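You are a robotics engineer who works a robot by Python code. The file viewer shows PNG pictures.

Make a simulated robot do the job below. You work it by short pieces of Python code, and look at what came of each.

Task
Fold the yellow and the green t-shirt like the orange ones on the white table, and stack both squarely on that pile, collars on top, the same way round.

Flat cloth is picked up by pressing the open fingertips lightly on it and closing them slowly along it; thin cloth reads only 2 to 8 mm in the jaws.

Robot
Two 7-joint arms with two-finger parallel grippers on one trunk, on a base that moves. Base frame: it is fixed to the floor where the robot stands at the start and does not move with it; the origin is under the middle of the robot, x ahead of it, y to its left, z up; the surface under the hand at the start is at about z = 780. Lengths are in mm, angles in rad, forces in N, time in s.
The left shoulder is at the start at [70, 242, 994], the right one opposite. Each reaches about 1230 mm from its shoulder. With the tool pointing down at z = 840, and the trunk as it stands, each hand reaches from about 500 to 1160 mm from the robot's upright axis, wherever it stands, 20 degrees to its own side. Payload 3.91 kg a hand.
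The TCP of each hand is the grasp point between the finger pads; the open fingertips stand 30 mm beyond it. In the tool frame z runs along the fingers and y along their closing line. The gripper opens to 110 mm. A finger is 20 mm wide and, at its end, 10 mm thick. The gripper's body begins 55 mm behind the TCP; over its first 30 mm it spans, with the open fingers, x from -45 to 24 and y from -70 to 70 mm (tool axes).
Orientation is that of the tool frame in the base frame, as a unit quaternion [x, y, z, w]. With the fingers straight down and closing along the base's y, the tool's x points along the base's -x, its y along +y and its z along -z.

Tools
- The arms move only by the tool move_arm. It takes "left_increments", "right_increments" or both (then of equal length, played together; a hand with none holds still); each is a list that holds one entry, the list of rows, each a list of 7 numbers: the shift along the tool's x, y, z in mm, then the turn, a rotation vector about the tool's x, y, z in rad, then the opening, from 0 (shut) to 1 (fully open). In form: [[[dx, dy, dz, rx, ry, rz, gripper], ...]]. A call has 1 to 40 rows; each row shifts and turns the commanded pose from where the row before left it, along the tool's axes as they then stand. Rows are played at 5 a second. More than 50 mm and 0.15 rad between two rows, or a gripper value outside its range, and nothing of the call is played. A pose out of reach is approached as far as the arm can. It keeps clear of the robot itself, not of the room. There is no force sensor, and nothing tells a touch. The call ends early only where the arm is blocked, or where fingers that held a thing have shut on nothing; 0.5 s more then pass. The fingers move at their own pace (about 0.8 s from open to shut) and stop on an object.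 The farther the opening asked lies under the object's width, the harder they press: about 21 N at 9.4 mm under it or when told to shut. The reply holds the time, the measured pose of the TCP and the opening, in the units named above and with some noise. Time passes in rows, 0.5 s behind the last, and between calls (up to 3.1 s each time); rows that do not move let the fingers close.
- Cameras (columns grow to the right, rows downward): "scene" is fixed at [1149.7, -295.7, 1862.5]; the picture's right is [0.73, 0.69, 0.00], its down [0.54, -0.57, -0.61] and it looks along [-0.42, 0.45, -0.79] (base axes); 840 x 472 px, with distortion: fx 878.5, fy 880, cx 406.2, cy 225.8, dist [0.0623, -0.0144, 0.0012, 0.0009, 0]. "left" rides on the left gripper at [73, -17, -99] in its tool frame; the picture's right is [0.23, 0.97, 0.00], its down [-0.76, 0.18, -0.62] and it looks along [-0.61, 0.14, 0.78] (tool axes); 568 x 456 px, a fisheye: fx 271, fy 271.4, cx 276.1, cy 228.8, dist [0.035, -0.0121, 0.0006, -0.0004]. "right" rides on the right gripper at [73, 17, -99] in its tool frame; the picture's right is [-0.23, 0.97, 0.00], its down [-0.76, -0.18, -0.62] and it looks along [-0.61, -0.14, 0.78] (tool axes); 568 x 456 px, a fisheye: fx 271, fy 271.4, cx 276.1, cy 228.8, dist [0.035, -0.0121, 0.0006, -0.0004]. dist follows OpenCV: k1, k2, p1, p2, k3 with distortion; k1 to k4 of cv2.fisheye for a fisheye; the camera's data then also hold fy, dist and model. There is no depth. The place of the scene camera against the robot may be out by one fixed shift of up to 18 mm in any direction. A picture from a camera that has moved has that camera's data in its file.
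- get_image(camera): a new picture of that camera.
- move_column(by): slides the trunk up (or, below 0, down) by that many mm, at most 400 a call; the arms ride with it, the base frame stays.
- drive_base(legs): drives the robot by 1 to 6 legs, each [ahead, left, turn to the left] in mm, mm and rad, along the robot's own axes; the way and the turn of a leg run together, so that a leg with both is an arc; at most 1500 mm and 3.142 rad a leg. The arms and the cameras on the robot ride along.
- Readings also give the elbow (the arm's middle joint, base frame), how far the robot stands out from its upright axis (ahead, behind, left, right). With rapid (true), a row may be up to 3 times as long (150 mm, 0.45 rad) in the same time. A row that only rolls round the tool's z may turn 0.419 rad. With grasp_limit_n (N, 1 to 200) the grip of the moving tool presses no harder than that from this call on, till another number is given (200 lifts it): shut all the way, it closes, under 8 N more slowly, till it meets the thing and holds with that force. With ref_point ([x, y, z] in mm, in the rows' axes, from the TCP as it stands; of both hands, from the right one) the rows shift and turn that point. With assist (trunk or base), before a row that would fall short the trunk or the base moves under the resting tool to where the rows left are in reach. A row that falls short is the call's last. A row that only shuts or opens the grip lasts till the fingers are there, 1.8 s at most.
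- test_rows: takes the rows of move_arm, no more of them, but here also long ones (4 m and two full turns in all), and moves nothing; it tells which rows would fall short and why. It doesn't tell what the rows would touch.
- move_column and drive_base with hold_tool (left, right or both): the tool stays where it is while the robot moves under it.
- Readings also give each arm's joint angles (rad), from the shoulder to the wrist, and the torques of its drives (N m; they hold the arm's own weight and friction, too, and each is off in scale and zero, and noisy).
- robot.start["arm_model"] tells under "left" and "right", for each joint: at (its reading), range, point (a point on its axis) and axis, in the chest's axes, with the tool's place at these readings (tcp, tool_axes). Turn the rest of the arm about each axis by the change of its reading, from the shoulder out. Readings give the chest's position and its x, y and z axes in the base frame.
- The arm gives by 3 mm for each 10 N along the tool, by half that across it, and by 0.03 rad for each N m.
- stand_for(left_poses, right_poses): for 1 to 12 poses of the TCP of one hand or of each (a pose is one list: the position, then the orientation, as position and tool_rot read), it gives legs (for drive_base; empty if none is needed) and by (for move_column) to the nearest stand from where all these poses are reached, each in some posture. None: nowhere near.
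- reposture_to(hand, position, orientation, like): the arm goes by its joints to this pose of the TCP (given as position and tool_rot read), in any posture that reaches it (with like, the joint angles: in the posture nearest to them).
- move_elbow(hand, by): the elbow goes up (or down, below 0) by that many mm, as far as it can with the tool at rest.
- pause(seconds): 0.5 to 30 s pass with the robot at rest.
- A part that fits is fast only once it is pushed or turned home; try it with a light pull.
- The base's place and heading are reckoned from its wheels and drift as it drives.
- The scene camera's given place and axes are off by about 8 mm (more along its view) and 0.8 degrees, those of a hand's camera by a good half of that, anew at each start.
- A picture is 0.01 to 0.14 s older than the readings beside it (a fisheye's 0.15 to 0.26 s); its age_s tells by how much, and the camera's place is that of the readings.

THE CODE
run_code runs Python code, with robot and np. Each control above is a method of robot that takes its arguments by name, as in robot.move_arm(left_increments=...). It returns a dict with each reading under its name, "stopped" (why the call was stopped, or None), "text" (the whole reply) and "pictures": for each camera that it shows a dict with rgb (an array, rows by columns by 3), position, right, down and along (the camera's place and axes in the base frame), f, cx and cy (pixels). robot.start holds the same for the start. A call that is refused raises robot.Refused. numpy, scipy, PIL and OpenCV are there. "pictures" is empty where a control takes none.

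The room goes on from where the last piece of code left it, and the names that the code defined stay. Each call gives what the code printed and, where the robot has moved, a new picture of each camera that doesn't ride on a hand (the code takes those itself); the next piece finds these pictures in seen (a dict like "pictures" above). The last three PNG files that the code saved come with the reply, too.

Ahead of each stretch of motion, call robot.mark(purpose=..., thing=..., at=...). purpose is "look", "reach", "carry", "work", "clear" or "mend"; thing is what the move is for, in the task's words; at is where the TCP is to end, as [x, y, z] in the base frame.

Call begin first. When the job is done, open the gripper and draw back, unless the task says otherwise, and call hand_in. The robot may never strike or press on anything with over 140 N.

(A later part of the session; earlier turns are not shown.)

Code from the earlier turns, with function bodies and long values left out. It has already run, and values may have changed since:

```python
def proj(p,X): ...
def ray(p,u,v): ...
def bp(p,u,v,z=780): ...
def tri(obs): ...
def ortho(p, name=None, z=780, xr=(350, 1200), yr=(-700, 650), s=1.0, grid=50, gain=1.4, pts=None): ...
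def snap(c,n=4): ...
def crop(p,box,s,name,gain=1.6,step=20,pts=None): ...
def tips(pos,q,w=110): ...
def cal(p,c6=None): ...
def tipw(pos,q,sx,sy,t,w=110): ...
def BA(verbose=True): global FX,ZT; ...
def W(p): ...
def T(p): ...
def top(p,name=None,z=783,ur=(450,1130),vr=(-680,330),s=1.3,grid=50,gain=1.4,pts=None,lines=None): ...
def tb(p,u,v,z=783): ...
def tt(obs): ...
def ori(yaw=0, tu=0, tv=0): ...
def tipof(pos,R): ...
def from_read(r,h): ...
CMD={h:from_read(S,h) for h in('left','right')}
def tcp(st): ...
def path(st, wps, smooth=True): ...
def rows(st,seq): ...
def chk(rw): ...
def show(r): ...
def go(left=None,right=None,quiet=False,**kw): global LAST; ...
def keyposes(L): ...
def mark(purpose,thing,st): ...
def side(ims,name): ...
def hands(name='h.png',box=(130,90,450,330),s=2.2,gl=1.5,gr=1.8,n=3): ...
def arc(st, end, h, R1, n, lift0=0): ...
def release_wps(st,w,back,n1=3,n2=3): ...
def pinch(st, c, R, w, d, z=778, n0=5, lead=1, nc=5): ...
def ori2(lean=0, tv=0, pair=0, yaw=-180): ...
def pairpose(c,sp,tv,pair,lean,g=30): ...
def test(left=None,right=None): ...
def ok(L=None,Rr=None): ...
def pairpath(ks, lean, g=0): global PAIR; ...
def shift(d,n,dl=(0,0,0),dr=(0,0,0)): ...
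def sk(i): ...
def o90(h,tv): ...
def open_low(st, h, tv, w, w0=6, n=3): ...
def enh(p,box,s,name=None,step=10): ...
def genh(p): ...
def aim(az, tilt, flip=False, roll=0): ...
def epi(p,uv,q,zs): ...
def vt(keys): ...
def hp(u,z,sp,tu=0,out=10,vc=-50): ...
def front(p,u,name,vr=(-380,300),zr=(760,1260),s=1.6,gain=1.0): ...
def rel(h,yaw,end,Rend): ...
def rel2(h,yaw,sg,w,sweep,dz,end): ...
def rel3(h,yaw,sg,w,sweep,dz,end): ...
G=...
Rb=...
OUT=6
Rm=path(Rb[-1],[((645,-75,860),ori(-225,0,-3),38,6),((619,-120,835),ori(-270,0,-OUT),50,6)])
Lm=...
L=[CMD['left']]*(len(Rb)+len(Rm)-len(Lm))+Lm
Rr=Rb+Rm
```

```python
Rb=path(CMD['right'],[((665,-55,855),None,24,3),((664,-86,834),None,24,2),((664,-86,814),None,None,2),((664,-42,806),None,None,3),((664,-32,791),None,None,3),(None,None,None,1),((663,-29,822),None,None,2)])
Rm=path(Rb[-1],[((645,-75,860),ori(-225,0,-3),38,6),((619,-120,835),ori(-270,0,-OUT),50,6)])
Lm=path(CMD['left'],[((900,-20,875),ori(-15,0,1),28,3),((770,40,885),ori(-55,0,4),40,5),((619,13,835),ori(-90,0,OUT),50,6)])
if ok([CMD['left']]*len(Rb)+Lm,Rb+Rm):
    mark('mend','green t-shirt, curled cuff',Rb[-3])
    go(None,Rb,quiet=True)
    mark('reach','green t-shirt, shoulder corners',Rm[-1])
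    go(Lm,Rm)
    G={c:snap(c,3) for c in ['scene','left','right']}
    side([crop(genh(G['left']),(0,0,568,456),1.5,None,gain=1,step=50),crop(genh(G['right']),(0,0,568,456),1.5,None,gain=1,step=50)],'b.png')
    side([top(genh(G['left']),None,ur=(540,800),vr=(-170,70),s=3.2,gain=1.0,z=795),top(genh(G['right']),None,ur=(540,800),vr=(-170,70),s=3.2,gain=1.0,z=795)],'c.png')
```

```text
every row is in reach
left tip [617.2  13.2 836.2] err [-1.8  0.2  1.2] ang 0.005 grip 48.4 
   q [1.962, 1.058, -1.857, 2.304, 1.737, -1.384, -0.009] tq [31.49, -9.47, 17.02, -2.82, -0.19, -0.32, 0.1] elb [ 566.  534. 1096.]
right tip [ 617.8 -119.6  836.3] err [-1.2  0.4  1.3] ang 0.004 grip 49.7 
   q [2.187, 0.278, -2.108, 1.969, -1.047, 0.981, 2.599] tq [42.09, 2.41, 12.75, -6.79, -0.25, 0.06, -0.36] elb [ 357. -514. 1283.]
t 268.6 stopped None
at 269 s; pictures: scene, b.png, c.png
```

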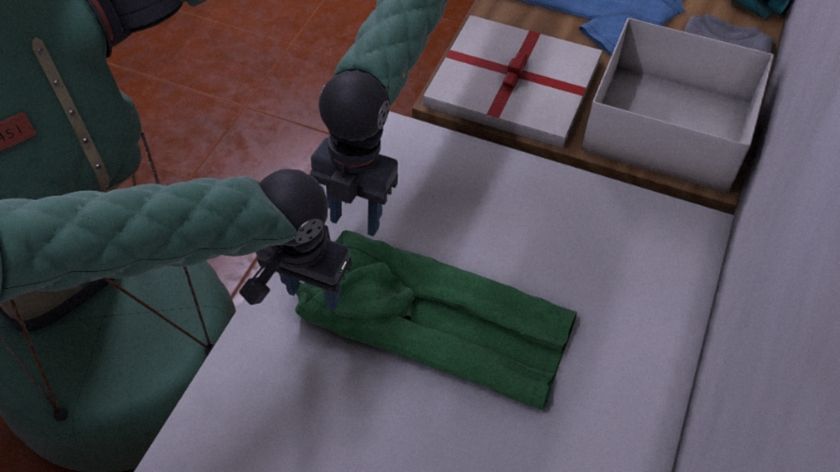

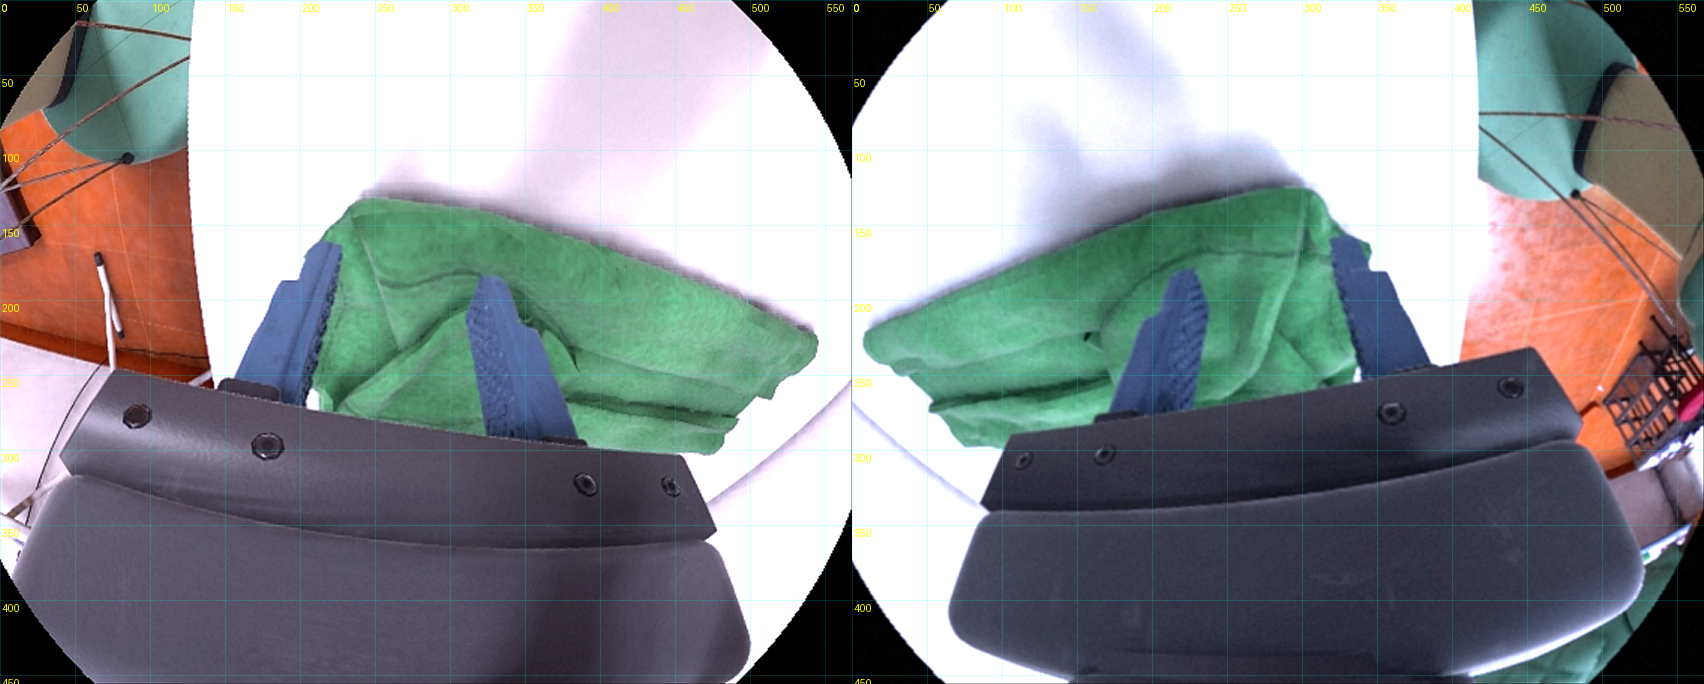

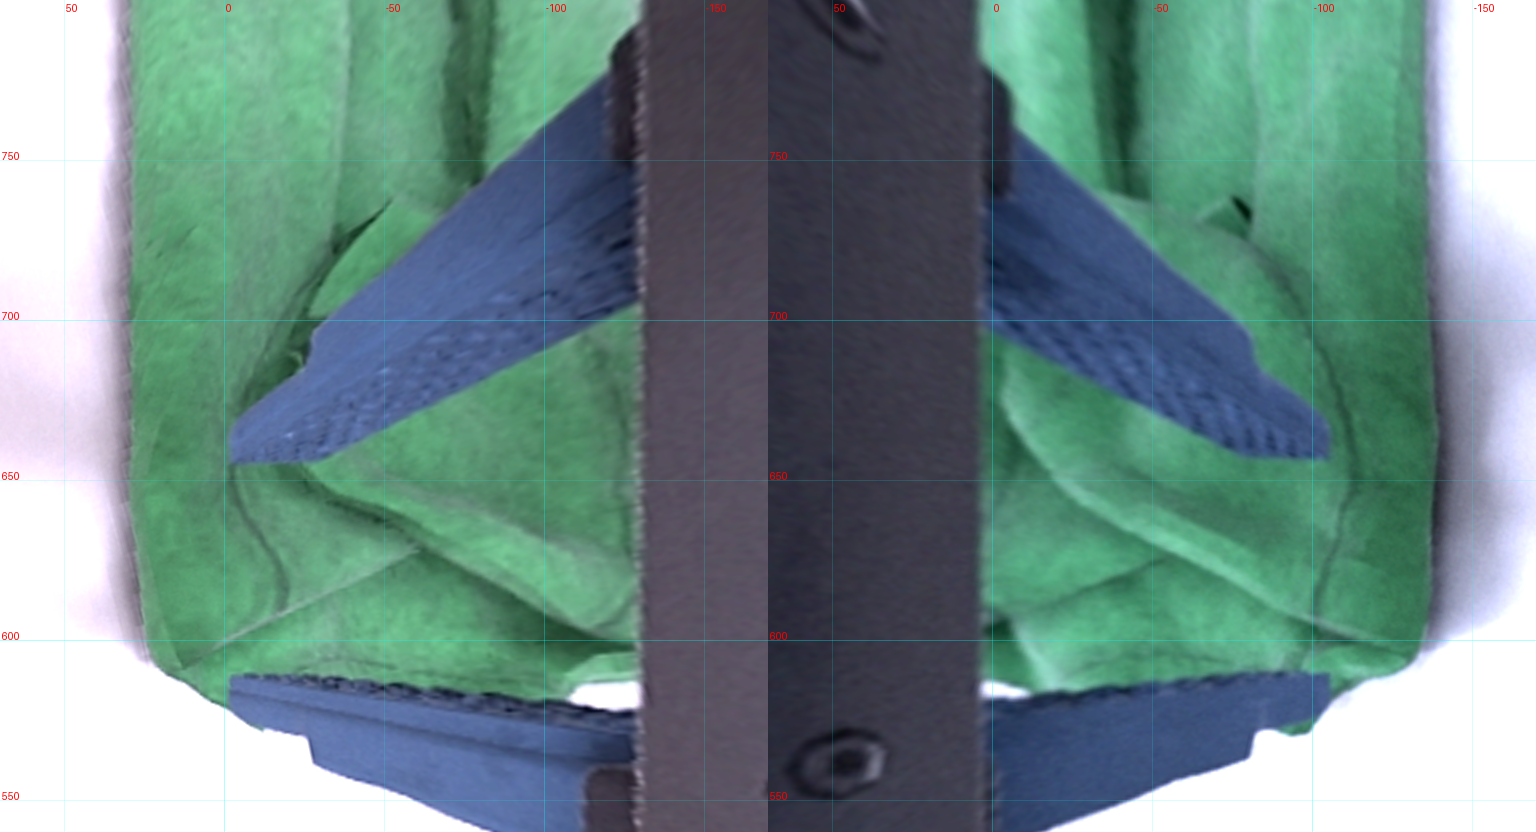

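```python
L=pinch(CMD['left'],(624,11),ori(-90,0,OUT),48,(1,0),z=779.5,n0=1,nc=7)
Rr=pinch(CMD['right'],(624,-120),ori(-270,0,-OUT),48,(1,0),z=779.5,n0=1,nc=7)
def pp(st,ks):
    # ks: (u,z,vc,sp,tu,n)
    a=[hp(k[0],k[1],k[3],k[4],OUT,k[2]) for k in ks]
    return path(st[0],[(x[0][0],x[0][1],0,k[5]) for x,k in zip(a,ks)]),path(st[1],[(x[1][0],x[1][1],0,k[5]) for x,k in zip(a,ks)])
ks=[(680,870,-54,131,0,2),(790,1120,-54,131,0,3),(760,1230,-300,131,0,3),(718,1215,-511,131,0,3),(630,1110,-511,131,0,2),(552,1020,-511,131,0,2),(610,970,-511,131,25,2),(668,890,-511,131,42,2),(780,890,-511,131,4,2)]
L2,R2=pp((L[-1],Rr[-1]),ks)
print(L[-1][0],Rr[-1][0])
good=ok(L[::3]+L2,Rr[::3]+R2)
```

```text
[646.   11.  779.5] [ 646.  -120.   779.5]
every row is in reach
at 269 s; pictures: scene
```

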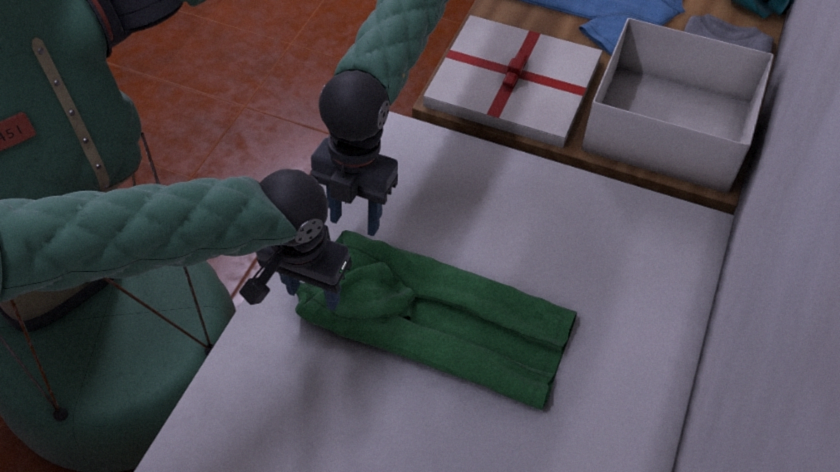

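```python
L=pinch(CMD['left'],(624,11),ori(-90,0,OUT),48,(1,0),z=779.5,n0=2,nc=7)
Rr=pinch(CMD['right'],(624,-120),ori(-270,0,-OUT),48,(1,0),z=779.5,n0=2,nc=7)
mark('reach','green t-shirt, shoulder corners',Rr[-1])
go(L,Rr)
Q=hands('b.png',box=(60,30,500,310),s=1.9,gl=1.5,gr=1.8)
```

```text
left tip [642.6  11.3 784.7] err [-3.4  0.3  5.2] ang 0.003 grip 6.8 
   q [1.876, 1.047, -1.892, 2.251, 1.656, -1.33, -0.047] tq [28.9, -6.33, 12.56, -2.85, -0.89, -0.53, 0.01] elb [ 576.  527. 1073.]
right tip [ 643.7 -119.5  784.3] err [-2.3  0.5  4.8] ang 0.003 grip 6.4 
   q [2.117, 0.234, -2.155, 1.909, -1.087, 0.93, 2.58] tq [39.39, 3.31, 7.99, -7.18, -0.79, 0.19, -0.23] elb [ 387. -502. 1254.]
t 271.8 stopped None
at 272 s; pictures: scene, b.png
```

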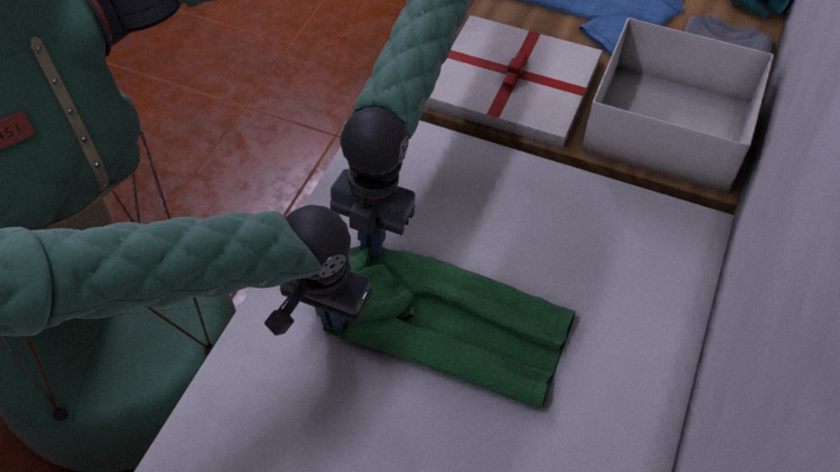

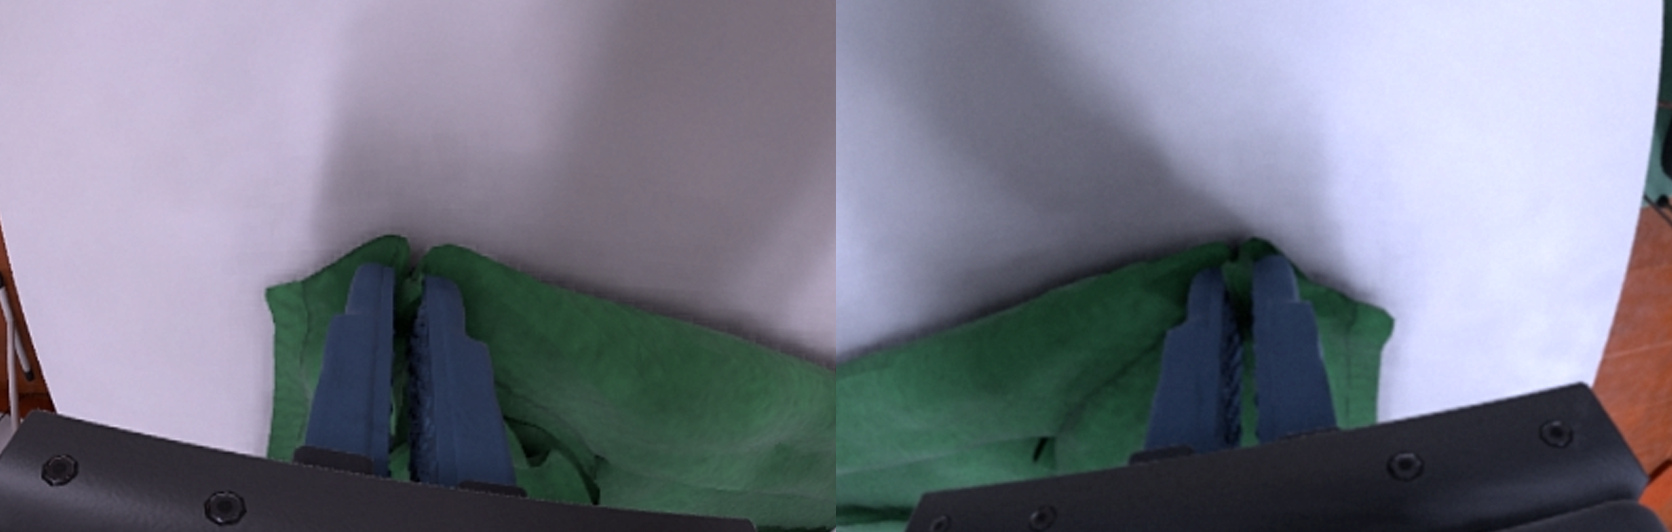

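```python
ks=[(652,800,-54.5,131,0,2),(690,880,-54.5,131,0,4),(760,1010,-54.5,132,0,6),(790,1105,-56,133,0,5),(770,1170,-110,133,0,6)]
L,Rr=pp((CMD['left'],CMD['right']),ks)
if ok(L,Rr):
    mark('carry','green t-shirt, to the pile',Rr[-1])
    go(L,Rr)
    G={c:snap(c,3) for c in ['scene','left','right']}
    side([crop(genh(G['left']),(0,0,568,456),1.5,None,gain=1,step=50),crop(genh(G['right']),(0,0,568,456),1.5,None,gain=1,step=50)],'b.png')
    crop(genh(G['scene']),(300,60,560,360),3.5,'c.png',gain=1,step=20)
```

```text
every row is in reach
left tip [ 766.8  -43.7 1171.5] err [-3.2 -0.2  1.5] ang 0.005 grip 6.5 
   q [2.213, 0.78, -1.686, 1.651, 2.08, -1.766, -0.298] tq [40.17, -11.46, 17.59, -6.8, -0.3, -0.15, 0.0] elb [ 581.  422. 1236.]
right tip [ 768.2 -176.3 1171.8] err [-1.8  0.2  1.8] ang 0.005 grip 6.2 
   q [2.295, 0.218, -1.901, 1.3, -0.782, 1.569, 2.208] tq [44.31, 4.11, 11.87, -10.89, -0.08, 0.3, -0.22] elb [ 338. -470. 1339.]
t 276.9 stopped None
at 279 s; pictures: scene, b.png, c.png
```

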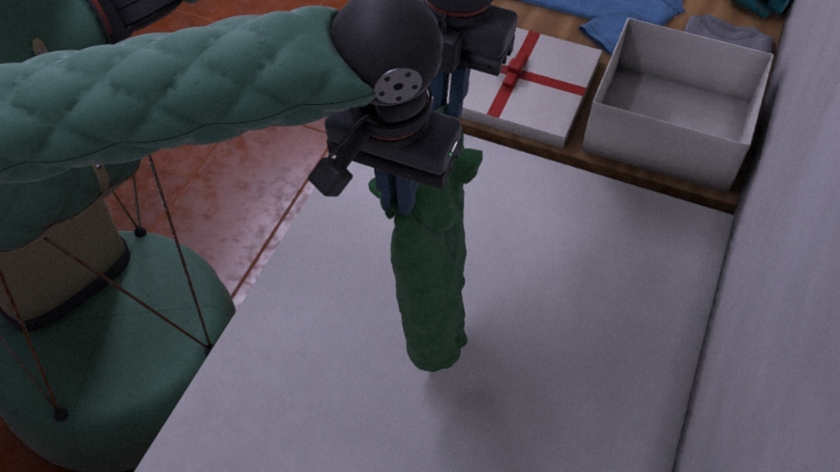

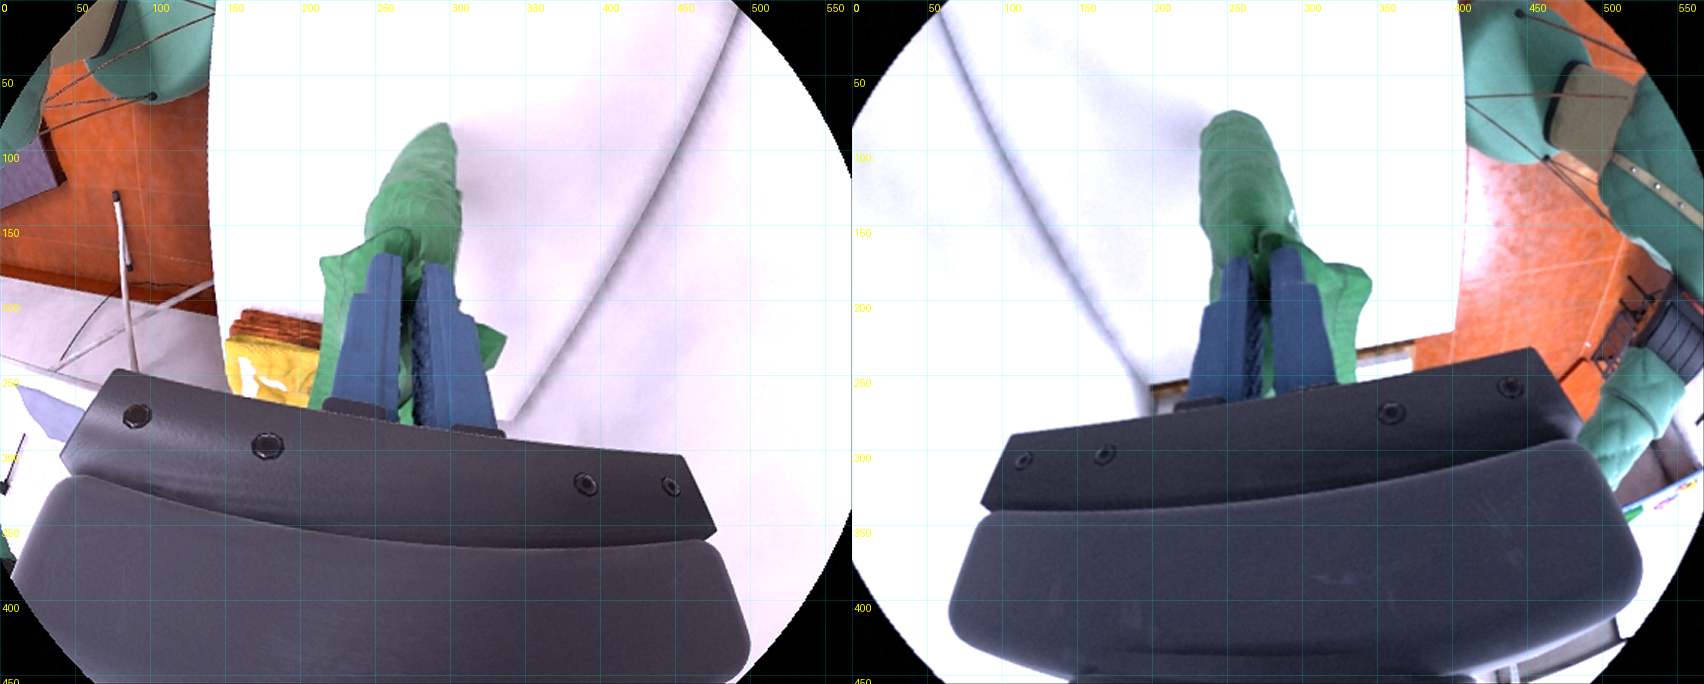

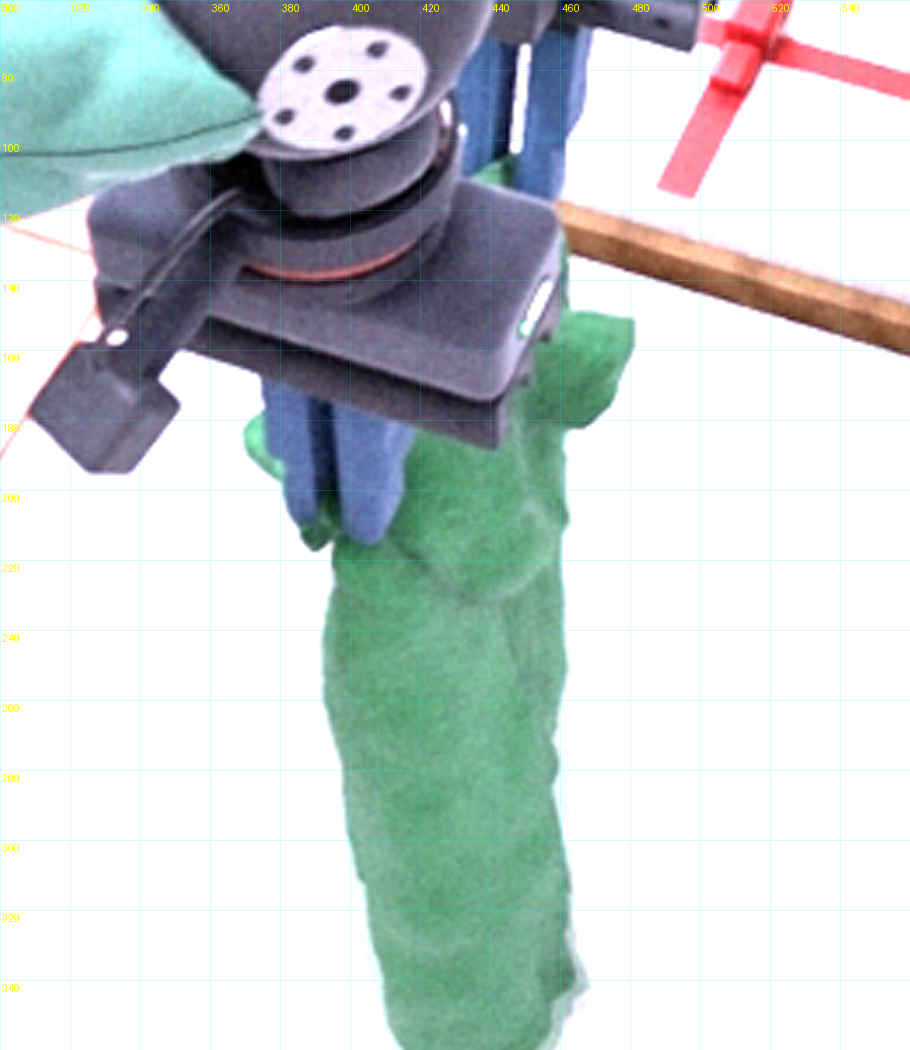

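```python
G={c:snap(c,5) for c in ['scene','left','right']}
def ct(p,box,s,lo=0.35,step=10):
    q=genh(p);a=q['rgb'].astype(float);q=dict(q);q['rgb']=np.clip((a-200*lo)/(1-lo),0,255).astype(np.uint8);return crop(q,box,s,None,gain=1,step=step)
side([ct(G['scene'],(360,190,500,390),5),ct(G['left'],(220,60,340,210),6),ct(G['right'],(210,60,330,210),6)],'a.png')
```

```text
at 279 s; pictures: none, as the robot has not moved
```

View a.png

```text
The path a.png is not an absolute path, it should start with `/`. Maybe you meant /a.png?
```

```python
import os
print(os.getcwd(),os.listdir('.'))
side([ct(G['scene'],(360,190,500,390),4),ct(G['left'],(220,60,340,210),5),ct(G['right'],(210,60,330,210),5)],'d.png')
```

```text
/workdir/runs/start0 ['now.json', '.link', 'left0.png', '.new', 'a.png', 'z815.png', '.mark', 'c.png', 'h.png', '.shown', 'right0.png', 'scene0.png', 'z795.png', 'o_s.png', 'printed.txt', 'o_r.png', 'pics', 'o_l.png', 'b.png']
at 279 s; pictures: d.png
```

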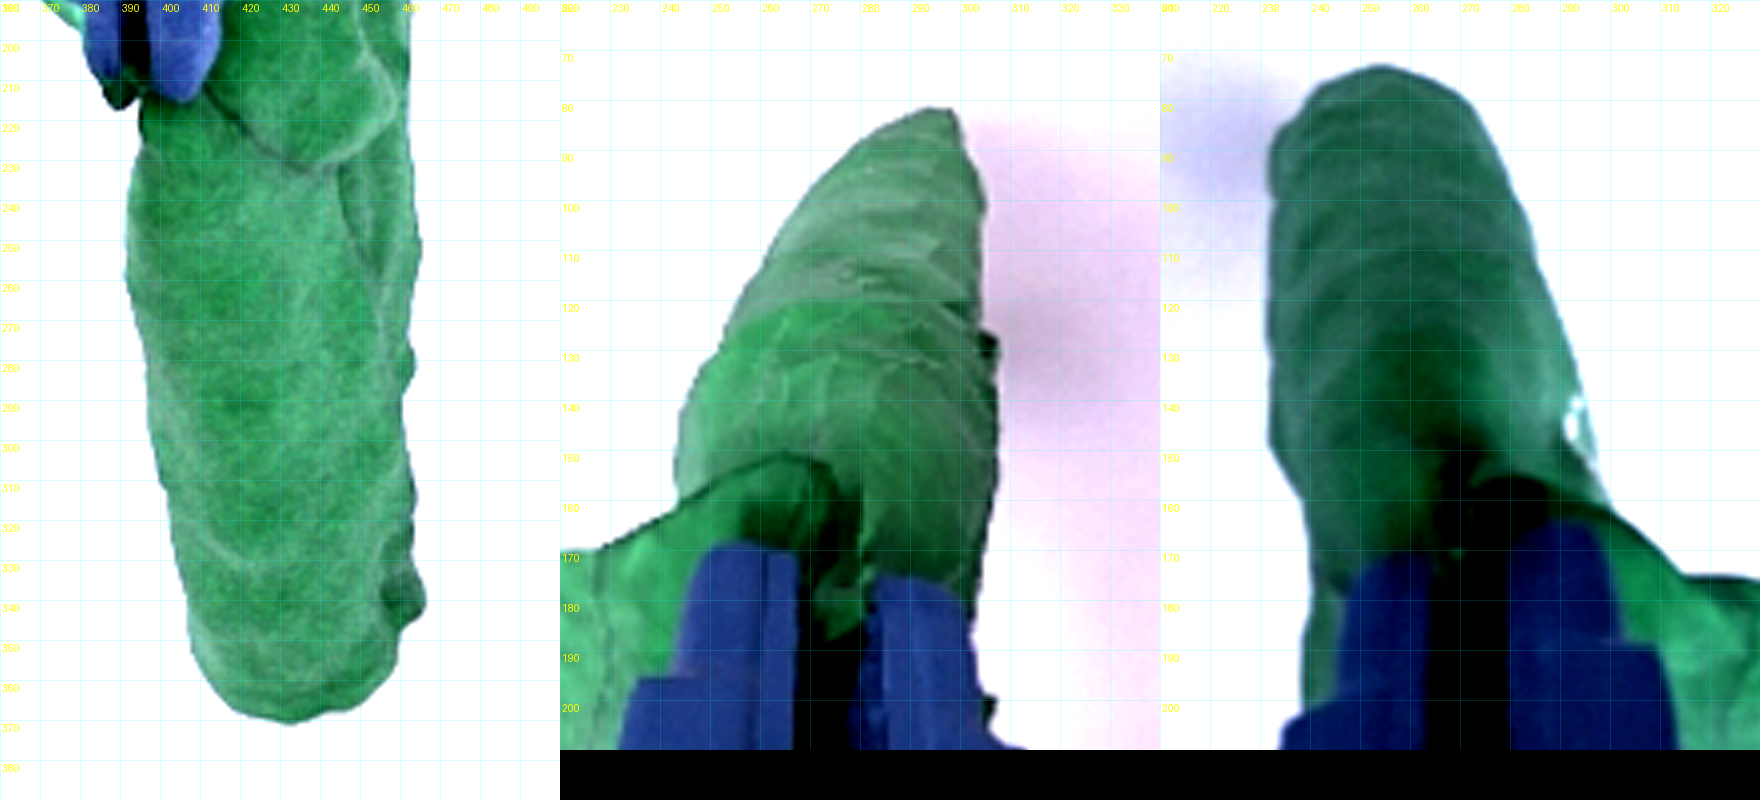

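```python
print(tt([(G['scene'],432,370),(G['right'],254,73)]))
for z in (855,865):
    print([tb(G['left'],x,y,z).round(0) for x,y in [(295,82),(280,88),(304,100)]],[tb(G['right'],x,y,z).round(0) for x,y in [(254,73),(272,81),(232,88)]],[tb(G['scene'],x,y,z).round(0) for x,y in [(432,370),(408,353),(458,355),(466,340)]])
```

```text
(array([ 802. , -167.2,  834.2]), array([7.3, 7.3]))
[array([797., -53., 855.]), array([777., -69., 855.]), array([819., -79., 855.])] [array([ 795., -176.,  855.]), array([ 770., -156.,  855.]), array([ 835., -162.,  855.])] [array([ 811., -172.,  855.]), array([ 774., -162.,  855.]), array([ 833., -139.,  855.]), array([ 835., -115.,  855.])]
[array([796., -51., 865.]), array([776., -66., 865.]), array([817., -76., 865.])] [array([ 794., -178.,  865.]), array([ 770., -159.,  865.]), array([ 833., -164.,  865.])] [array([ 813., -177.,  865.]), array([ 776., -167.,  865.]), array([ 835., -145.,  865.]), array([ 837., -121.,  865.])]
at 279 s; pictures: none, as the robot has not moved
```

```python
ks=[(764,1188,-150,133,0,3),(735,1222,-330,133,0,7),(714,1222,-480,133,0,7),(710,1216,-509,133,0,5)]
L,Rr=pp((CMD['left'],CMD['right']),ks)
if ok(L,Rr):
    mark('carry','green t-shirt, to the pile',Rr[-1])
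    go(L,Rr)
    robot.pause(seconds=0.8)
    G={c:snap(c,4) for c in ['left','right']}
    side([crop(G['left'],(0,0,568,456),1.5,None,gain=1.5,step=50),crop(G['right'],(0,0,568,456),1.5,None,gain=1.7,step=50)],'b.png')
    side([crop(G['left'],(130,40,350,240),4,None,gain=1.5,step=20),crop(G['right'],(200,40,420,240),4,None,gain=1.7,step=20)],'c.png')
```

```text
every row is in reach
left tip [ 705.1 -443.  1216.9] err [-4.9 -0.5  0.9] ang 0.007 grip 6.5 
   q [2.173, 0.072, -1.649, 1.054, 2.126, -1.724, -0.19] tq [50.08, 6.46, 14.78, -8.15, -0.26, -0.45, 0.08] elb [ 571.   51. 1298.]
right tip [ 708.2 -576.  1217.2] err [-1.8 -0.5  1.2] ang 0.005 grip 6.2 
   q [2.318, 0.599, -2.0, 1.168, -0.927, 1.803, 1.749] tq [44.98, -12.33, 12.31, -8.94, -0.31, 0.27, -0.09] elb [ 218. -633. 1299.]
t 284.7 stopped None
at 286 s; pictures: scene, b.png, c.png
```

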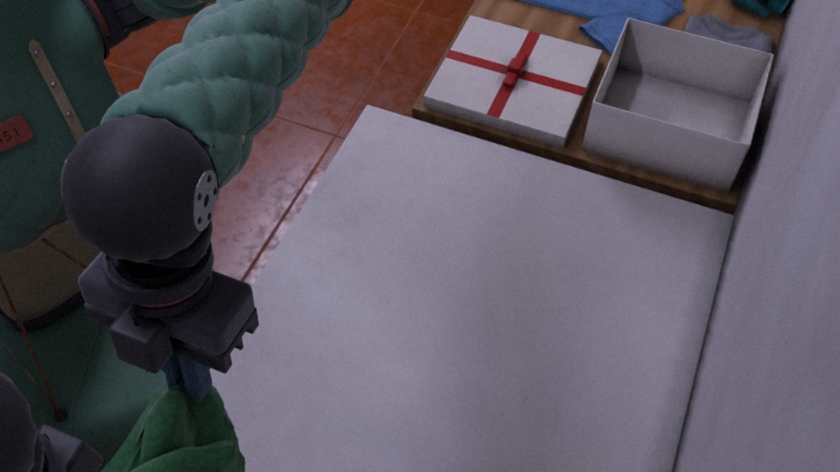

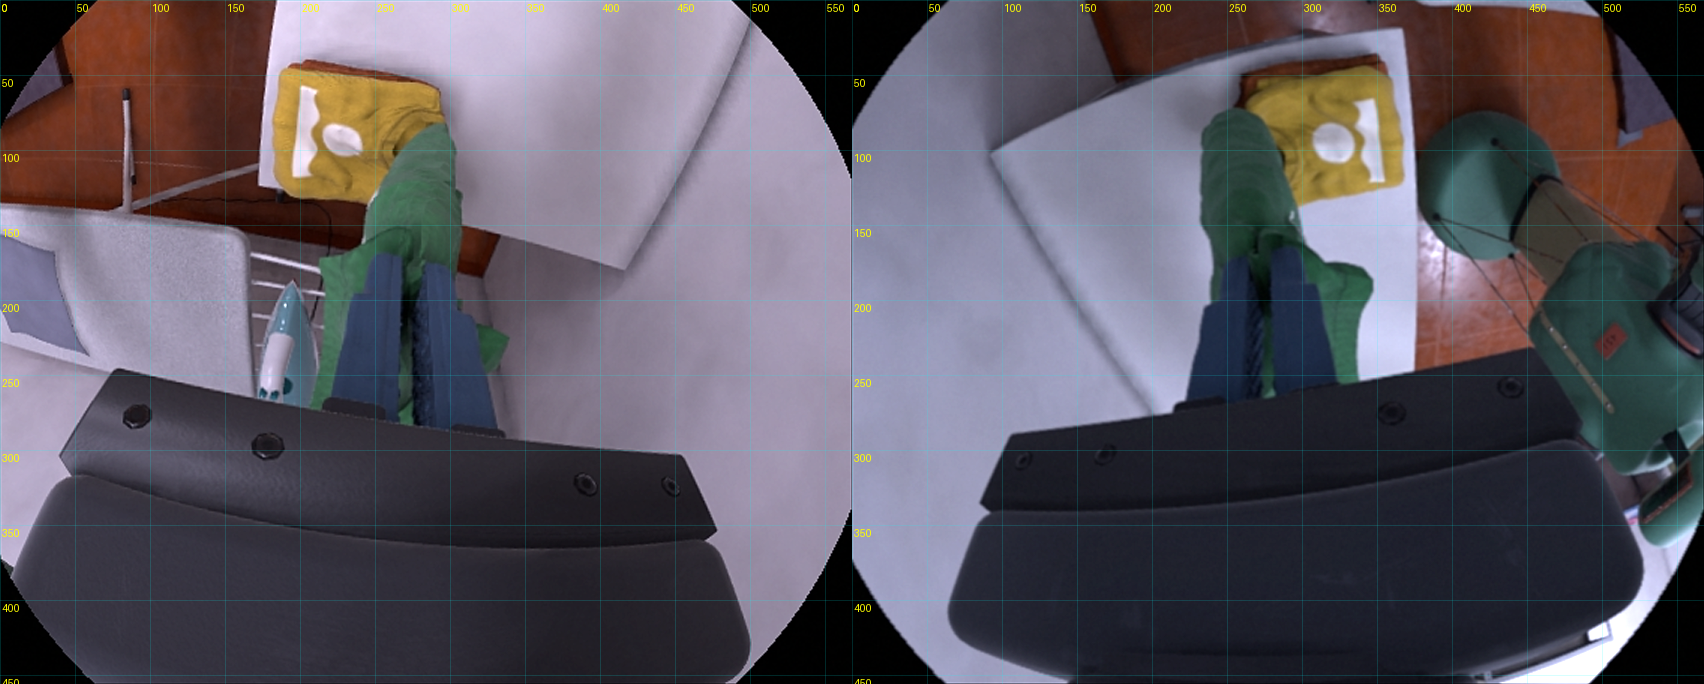

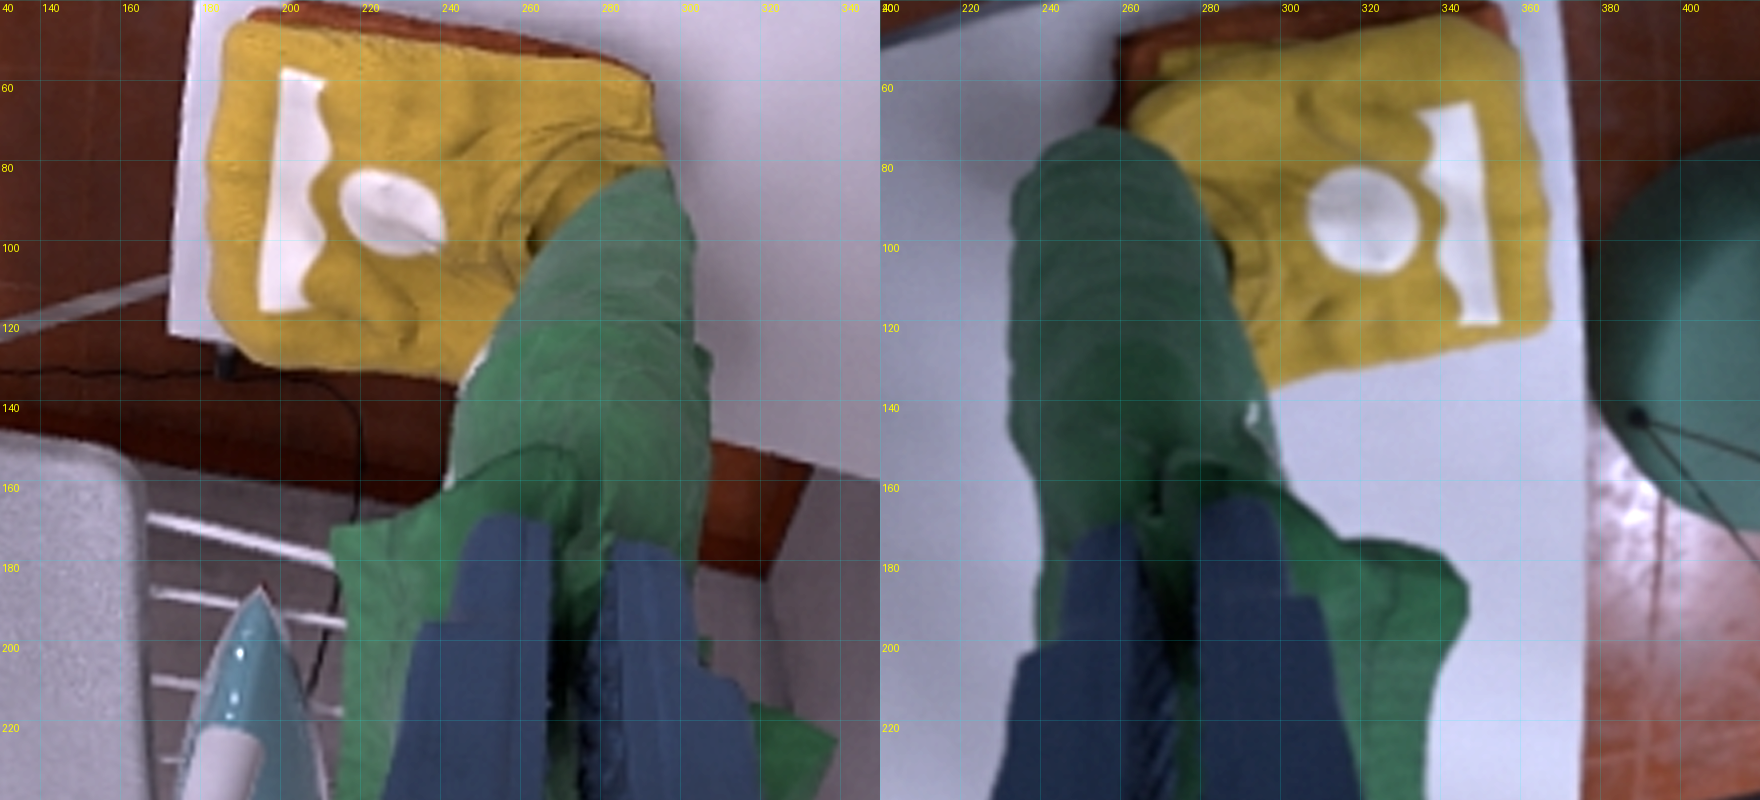

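```python
for a,b in [((200,57),(355,121)),((195,118),(347,65)),((211,60),(344,121)),((207,117),(334,68)),((228,93),(321,95)),((262,101),(288,103))]:
    print(tt([(G['left'],*a),(G['right'],*b)]))
for z in (905,):
    print([tb(G['left'],x,y,z).round(0) for x,y in [(295,82),(280,88),(304,100)]],[tb(G['right'],x,y,z).round(0) for x,y in [(254,72),(272,80),(232,88)]])
side([top(G['left'],None,ur=(500,800),vr=(-640,-390),s=3,gain=1.5,z=862),top(G['right'],None,ur=(500,800),vr=(-640,-390),s=3,gain=1.7,z=862)],'e.png')
```

```text
(array([ 577.8, -446.2,  875.7]), array([1., 1.]))
(array([ 582.7, -555.1,  881.6]), array([1.3, 1.3]))
(array([ 597.4, -449. ,  874.2]), array([2., 2.]))
(array([ 603.8, -551.8,  876. ]), array([1.8, 1.8]))
(array([ 632.6, -504. ,  865.9]), array([1.1, 1.1]))
(array([ 693.2, -504. ,  874.4]), array([0.9, 0.9]))
[array([ 735., -451.,  905.]), array([ 715., -467.,  905.]), array([ 756., -477.,  905.])] [array([ 734., -578.,  905.]), array([ 710., -559.,  905.]), array([ 775., -562.,  905.])]
at 286 s; pictures: e.png
```

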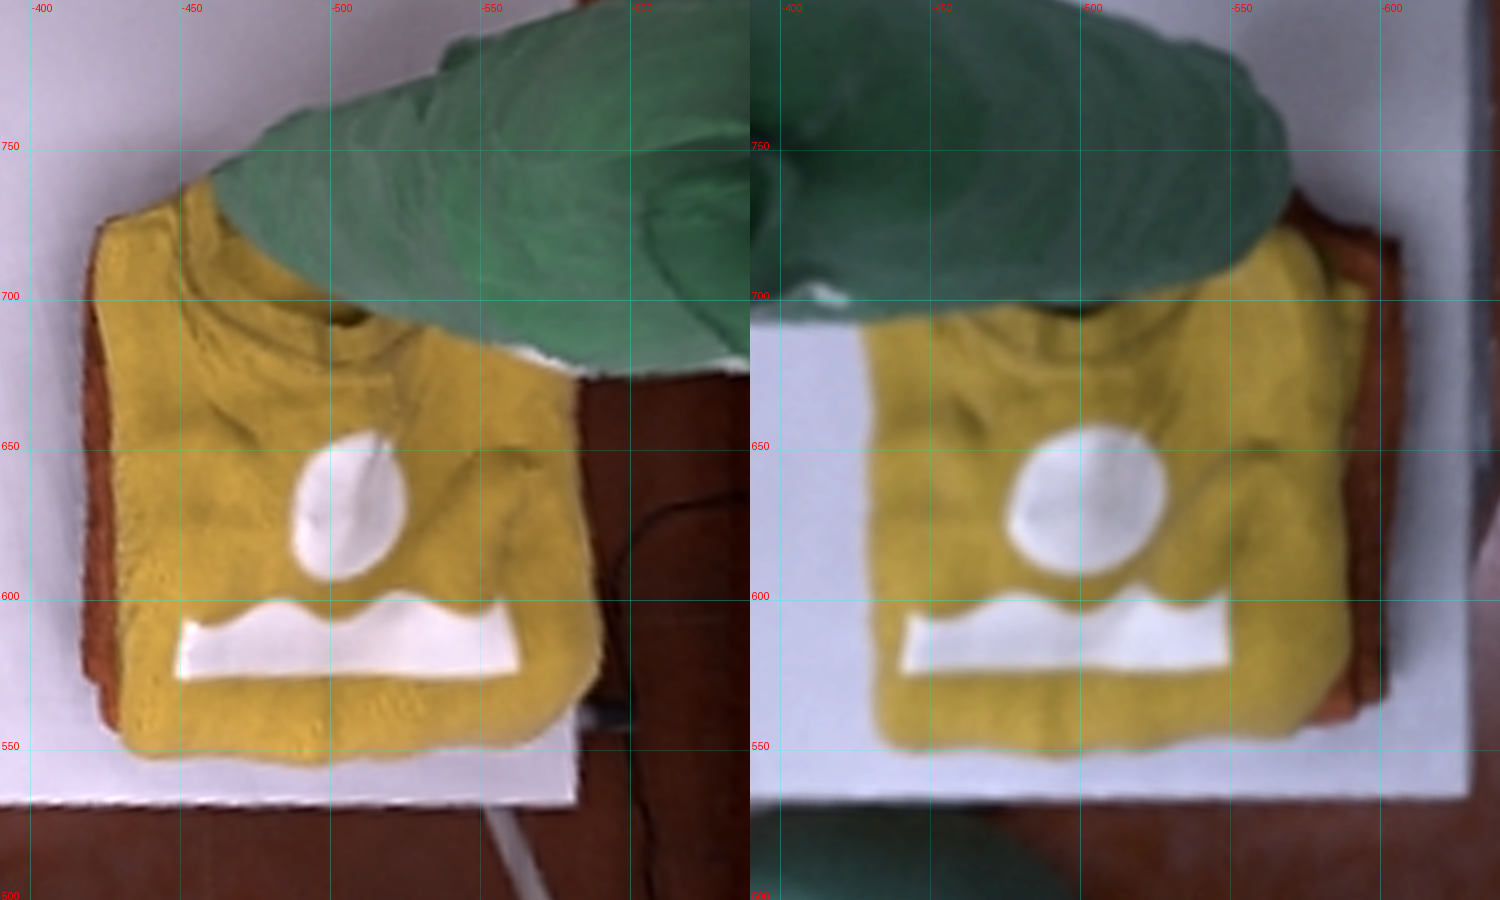

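```python
ks=[(719,1190,-507,133,0,3),(716,1174,-507,133,0,2),(688,1160,-507,133,0,3),(640,1124,-507,133,0,4),(590,1074,-507,133,0,4),(558,1030,-507,133,0,5)]
L,Rr=pp((CMD['left'],CMD['right']),ks)
def look2(z=885,ur=(480,800),vr=(-650,-370)):
    global G
    G={c:snap(c,4) for c in ['left','right']}
    side([crop(G['left'],(80,0,480,300),2.2,None,gain=1.6,step=50),crop(G['right'],(80,0,480,300),2.2,None,gain=1.9,step=50)],'b.png')
    side([top(G['left'],None,ur=ur,vr=vr,s=2.8,gain=1.6,z=z),top(G['right'],None,ur=ur,vr=vr,s=2.8,gain=1.9,z=z)],'c.png')
if ok(L,Rr):
    mark('work','green t-shirt, lay its lower half on the pile',Rr[-1])
    go(L,Rr)
    look2(880)
```

```text
every row is in reach
left tip [ 554.3 -440.2 1030.2] err [-3.7  0.3  0.2] ang 0.007 grip 6.5 
   q [2.103, 0.155, -1.7, 1.609, 2.065, -1.415, 0.185] tq [46.18, 6.58, 17.95, -8.04, -0.18, -0.26, 0.07] elb [ 605.   87. 1264.]
right tip [ 556.7 -573.6 1031.1] err [-1.3 -0.1  1.1] ang 0.006 grip 6.2 
   q [2.337, 0.97, -2.075, 1.792, -1.052, 1.587, 1.95] tq [34.09, -18.29, 15.23, -6.98, -0.18, 0.13, -0.15] elb [  72. -741. 1212.]
t 290.4 stopped None
at 292 s; pictures: scene, b.png, c.png
```

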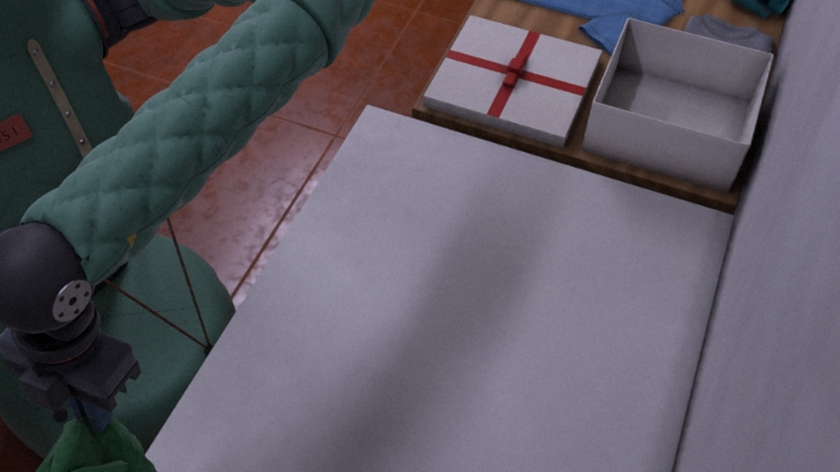

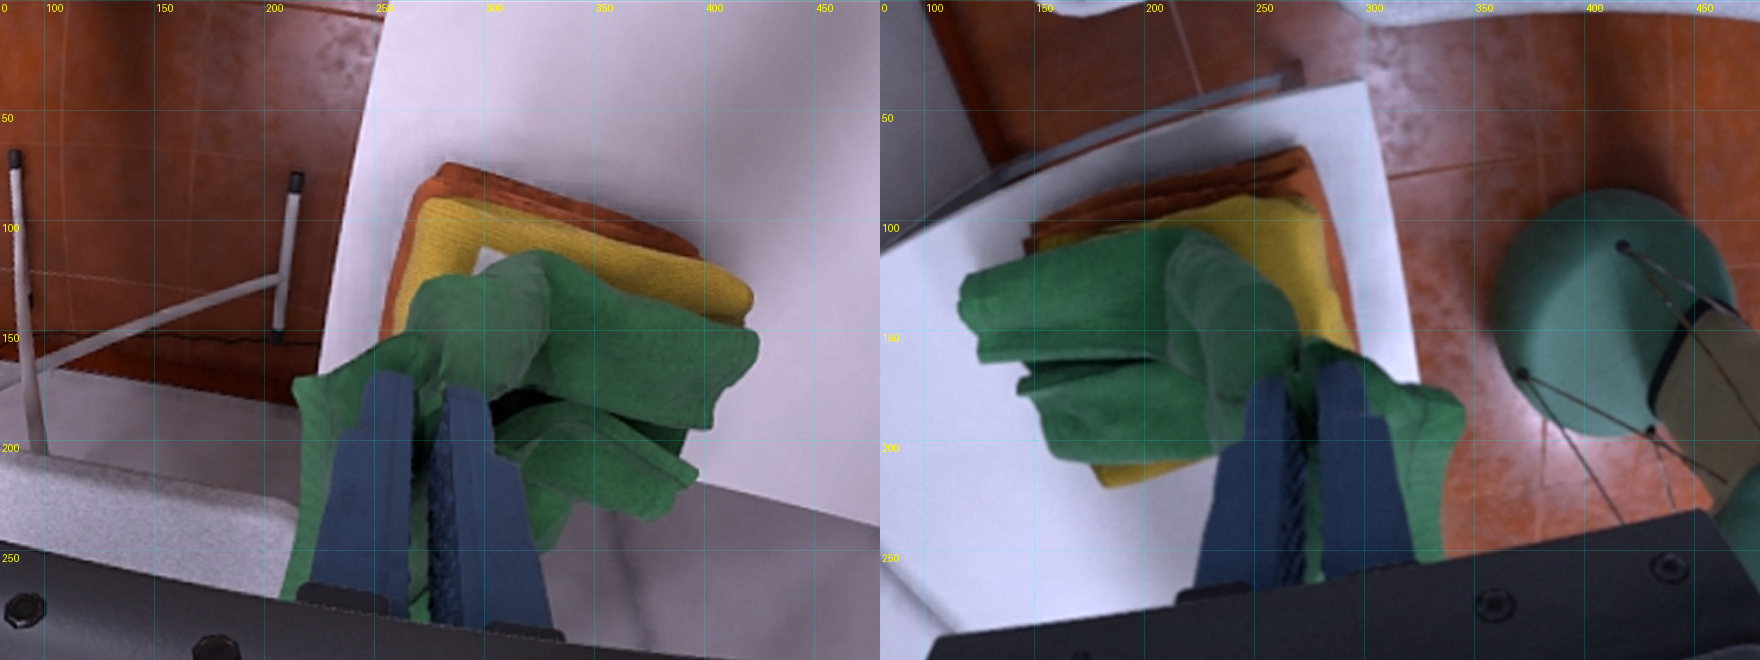

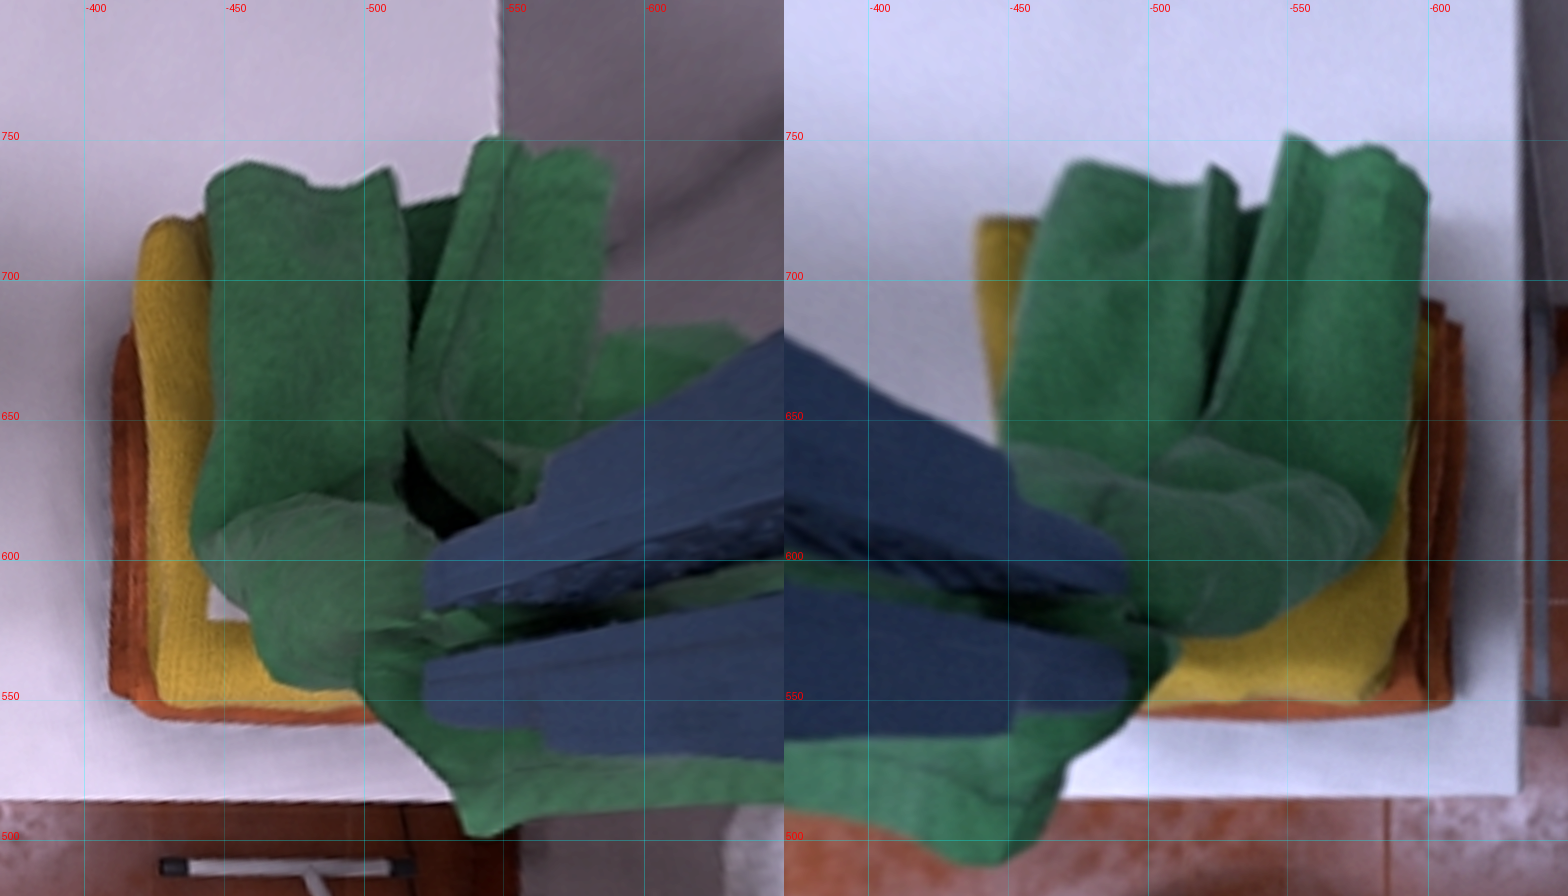

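```python
for a,b in [((402,194),(143,172)),((396,216),(125,163)),((424,155),(157,203)),((378,236),(117,128)),((391,196),(155,168)),((343,182),(208,163))]:
    print(tt([(G['left'],*a),(G['right'],*b)]))
side([crop(G['left'],(250,90,440,260),4.5,None,gain=2.2,step=10),crop(G['right'],(100,80,290,250),4.5,None,gain=2.6,step=10)],'e.png')
```

```text
(array([ 752.9, -520.7,  856.7]), array([1.8, 1.8]))
(array([ 755.9, -549.5,  872.9]), array([0.8, 0.8]))
(array([ 763.8, -459.7,  845.9]), array([1.7, 1.7]))
(array([ 747.4, -594.8,  868.5]), array([2.8, 2.8]))
(array([ 730.4, -523.7,  864.2]), array([4.1, 4.1]))
(array([ 653.2, -515.6,  875.2]), array([3.1, 3.1]))
at 292 s; pictures: e.png
```

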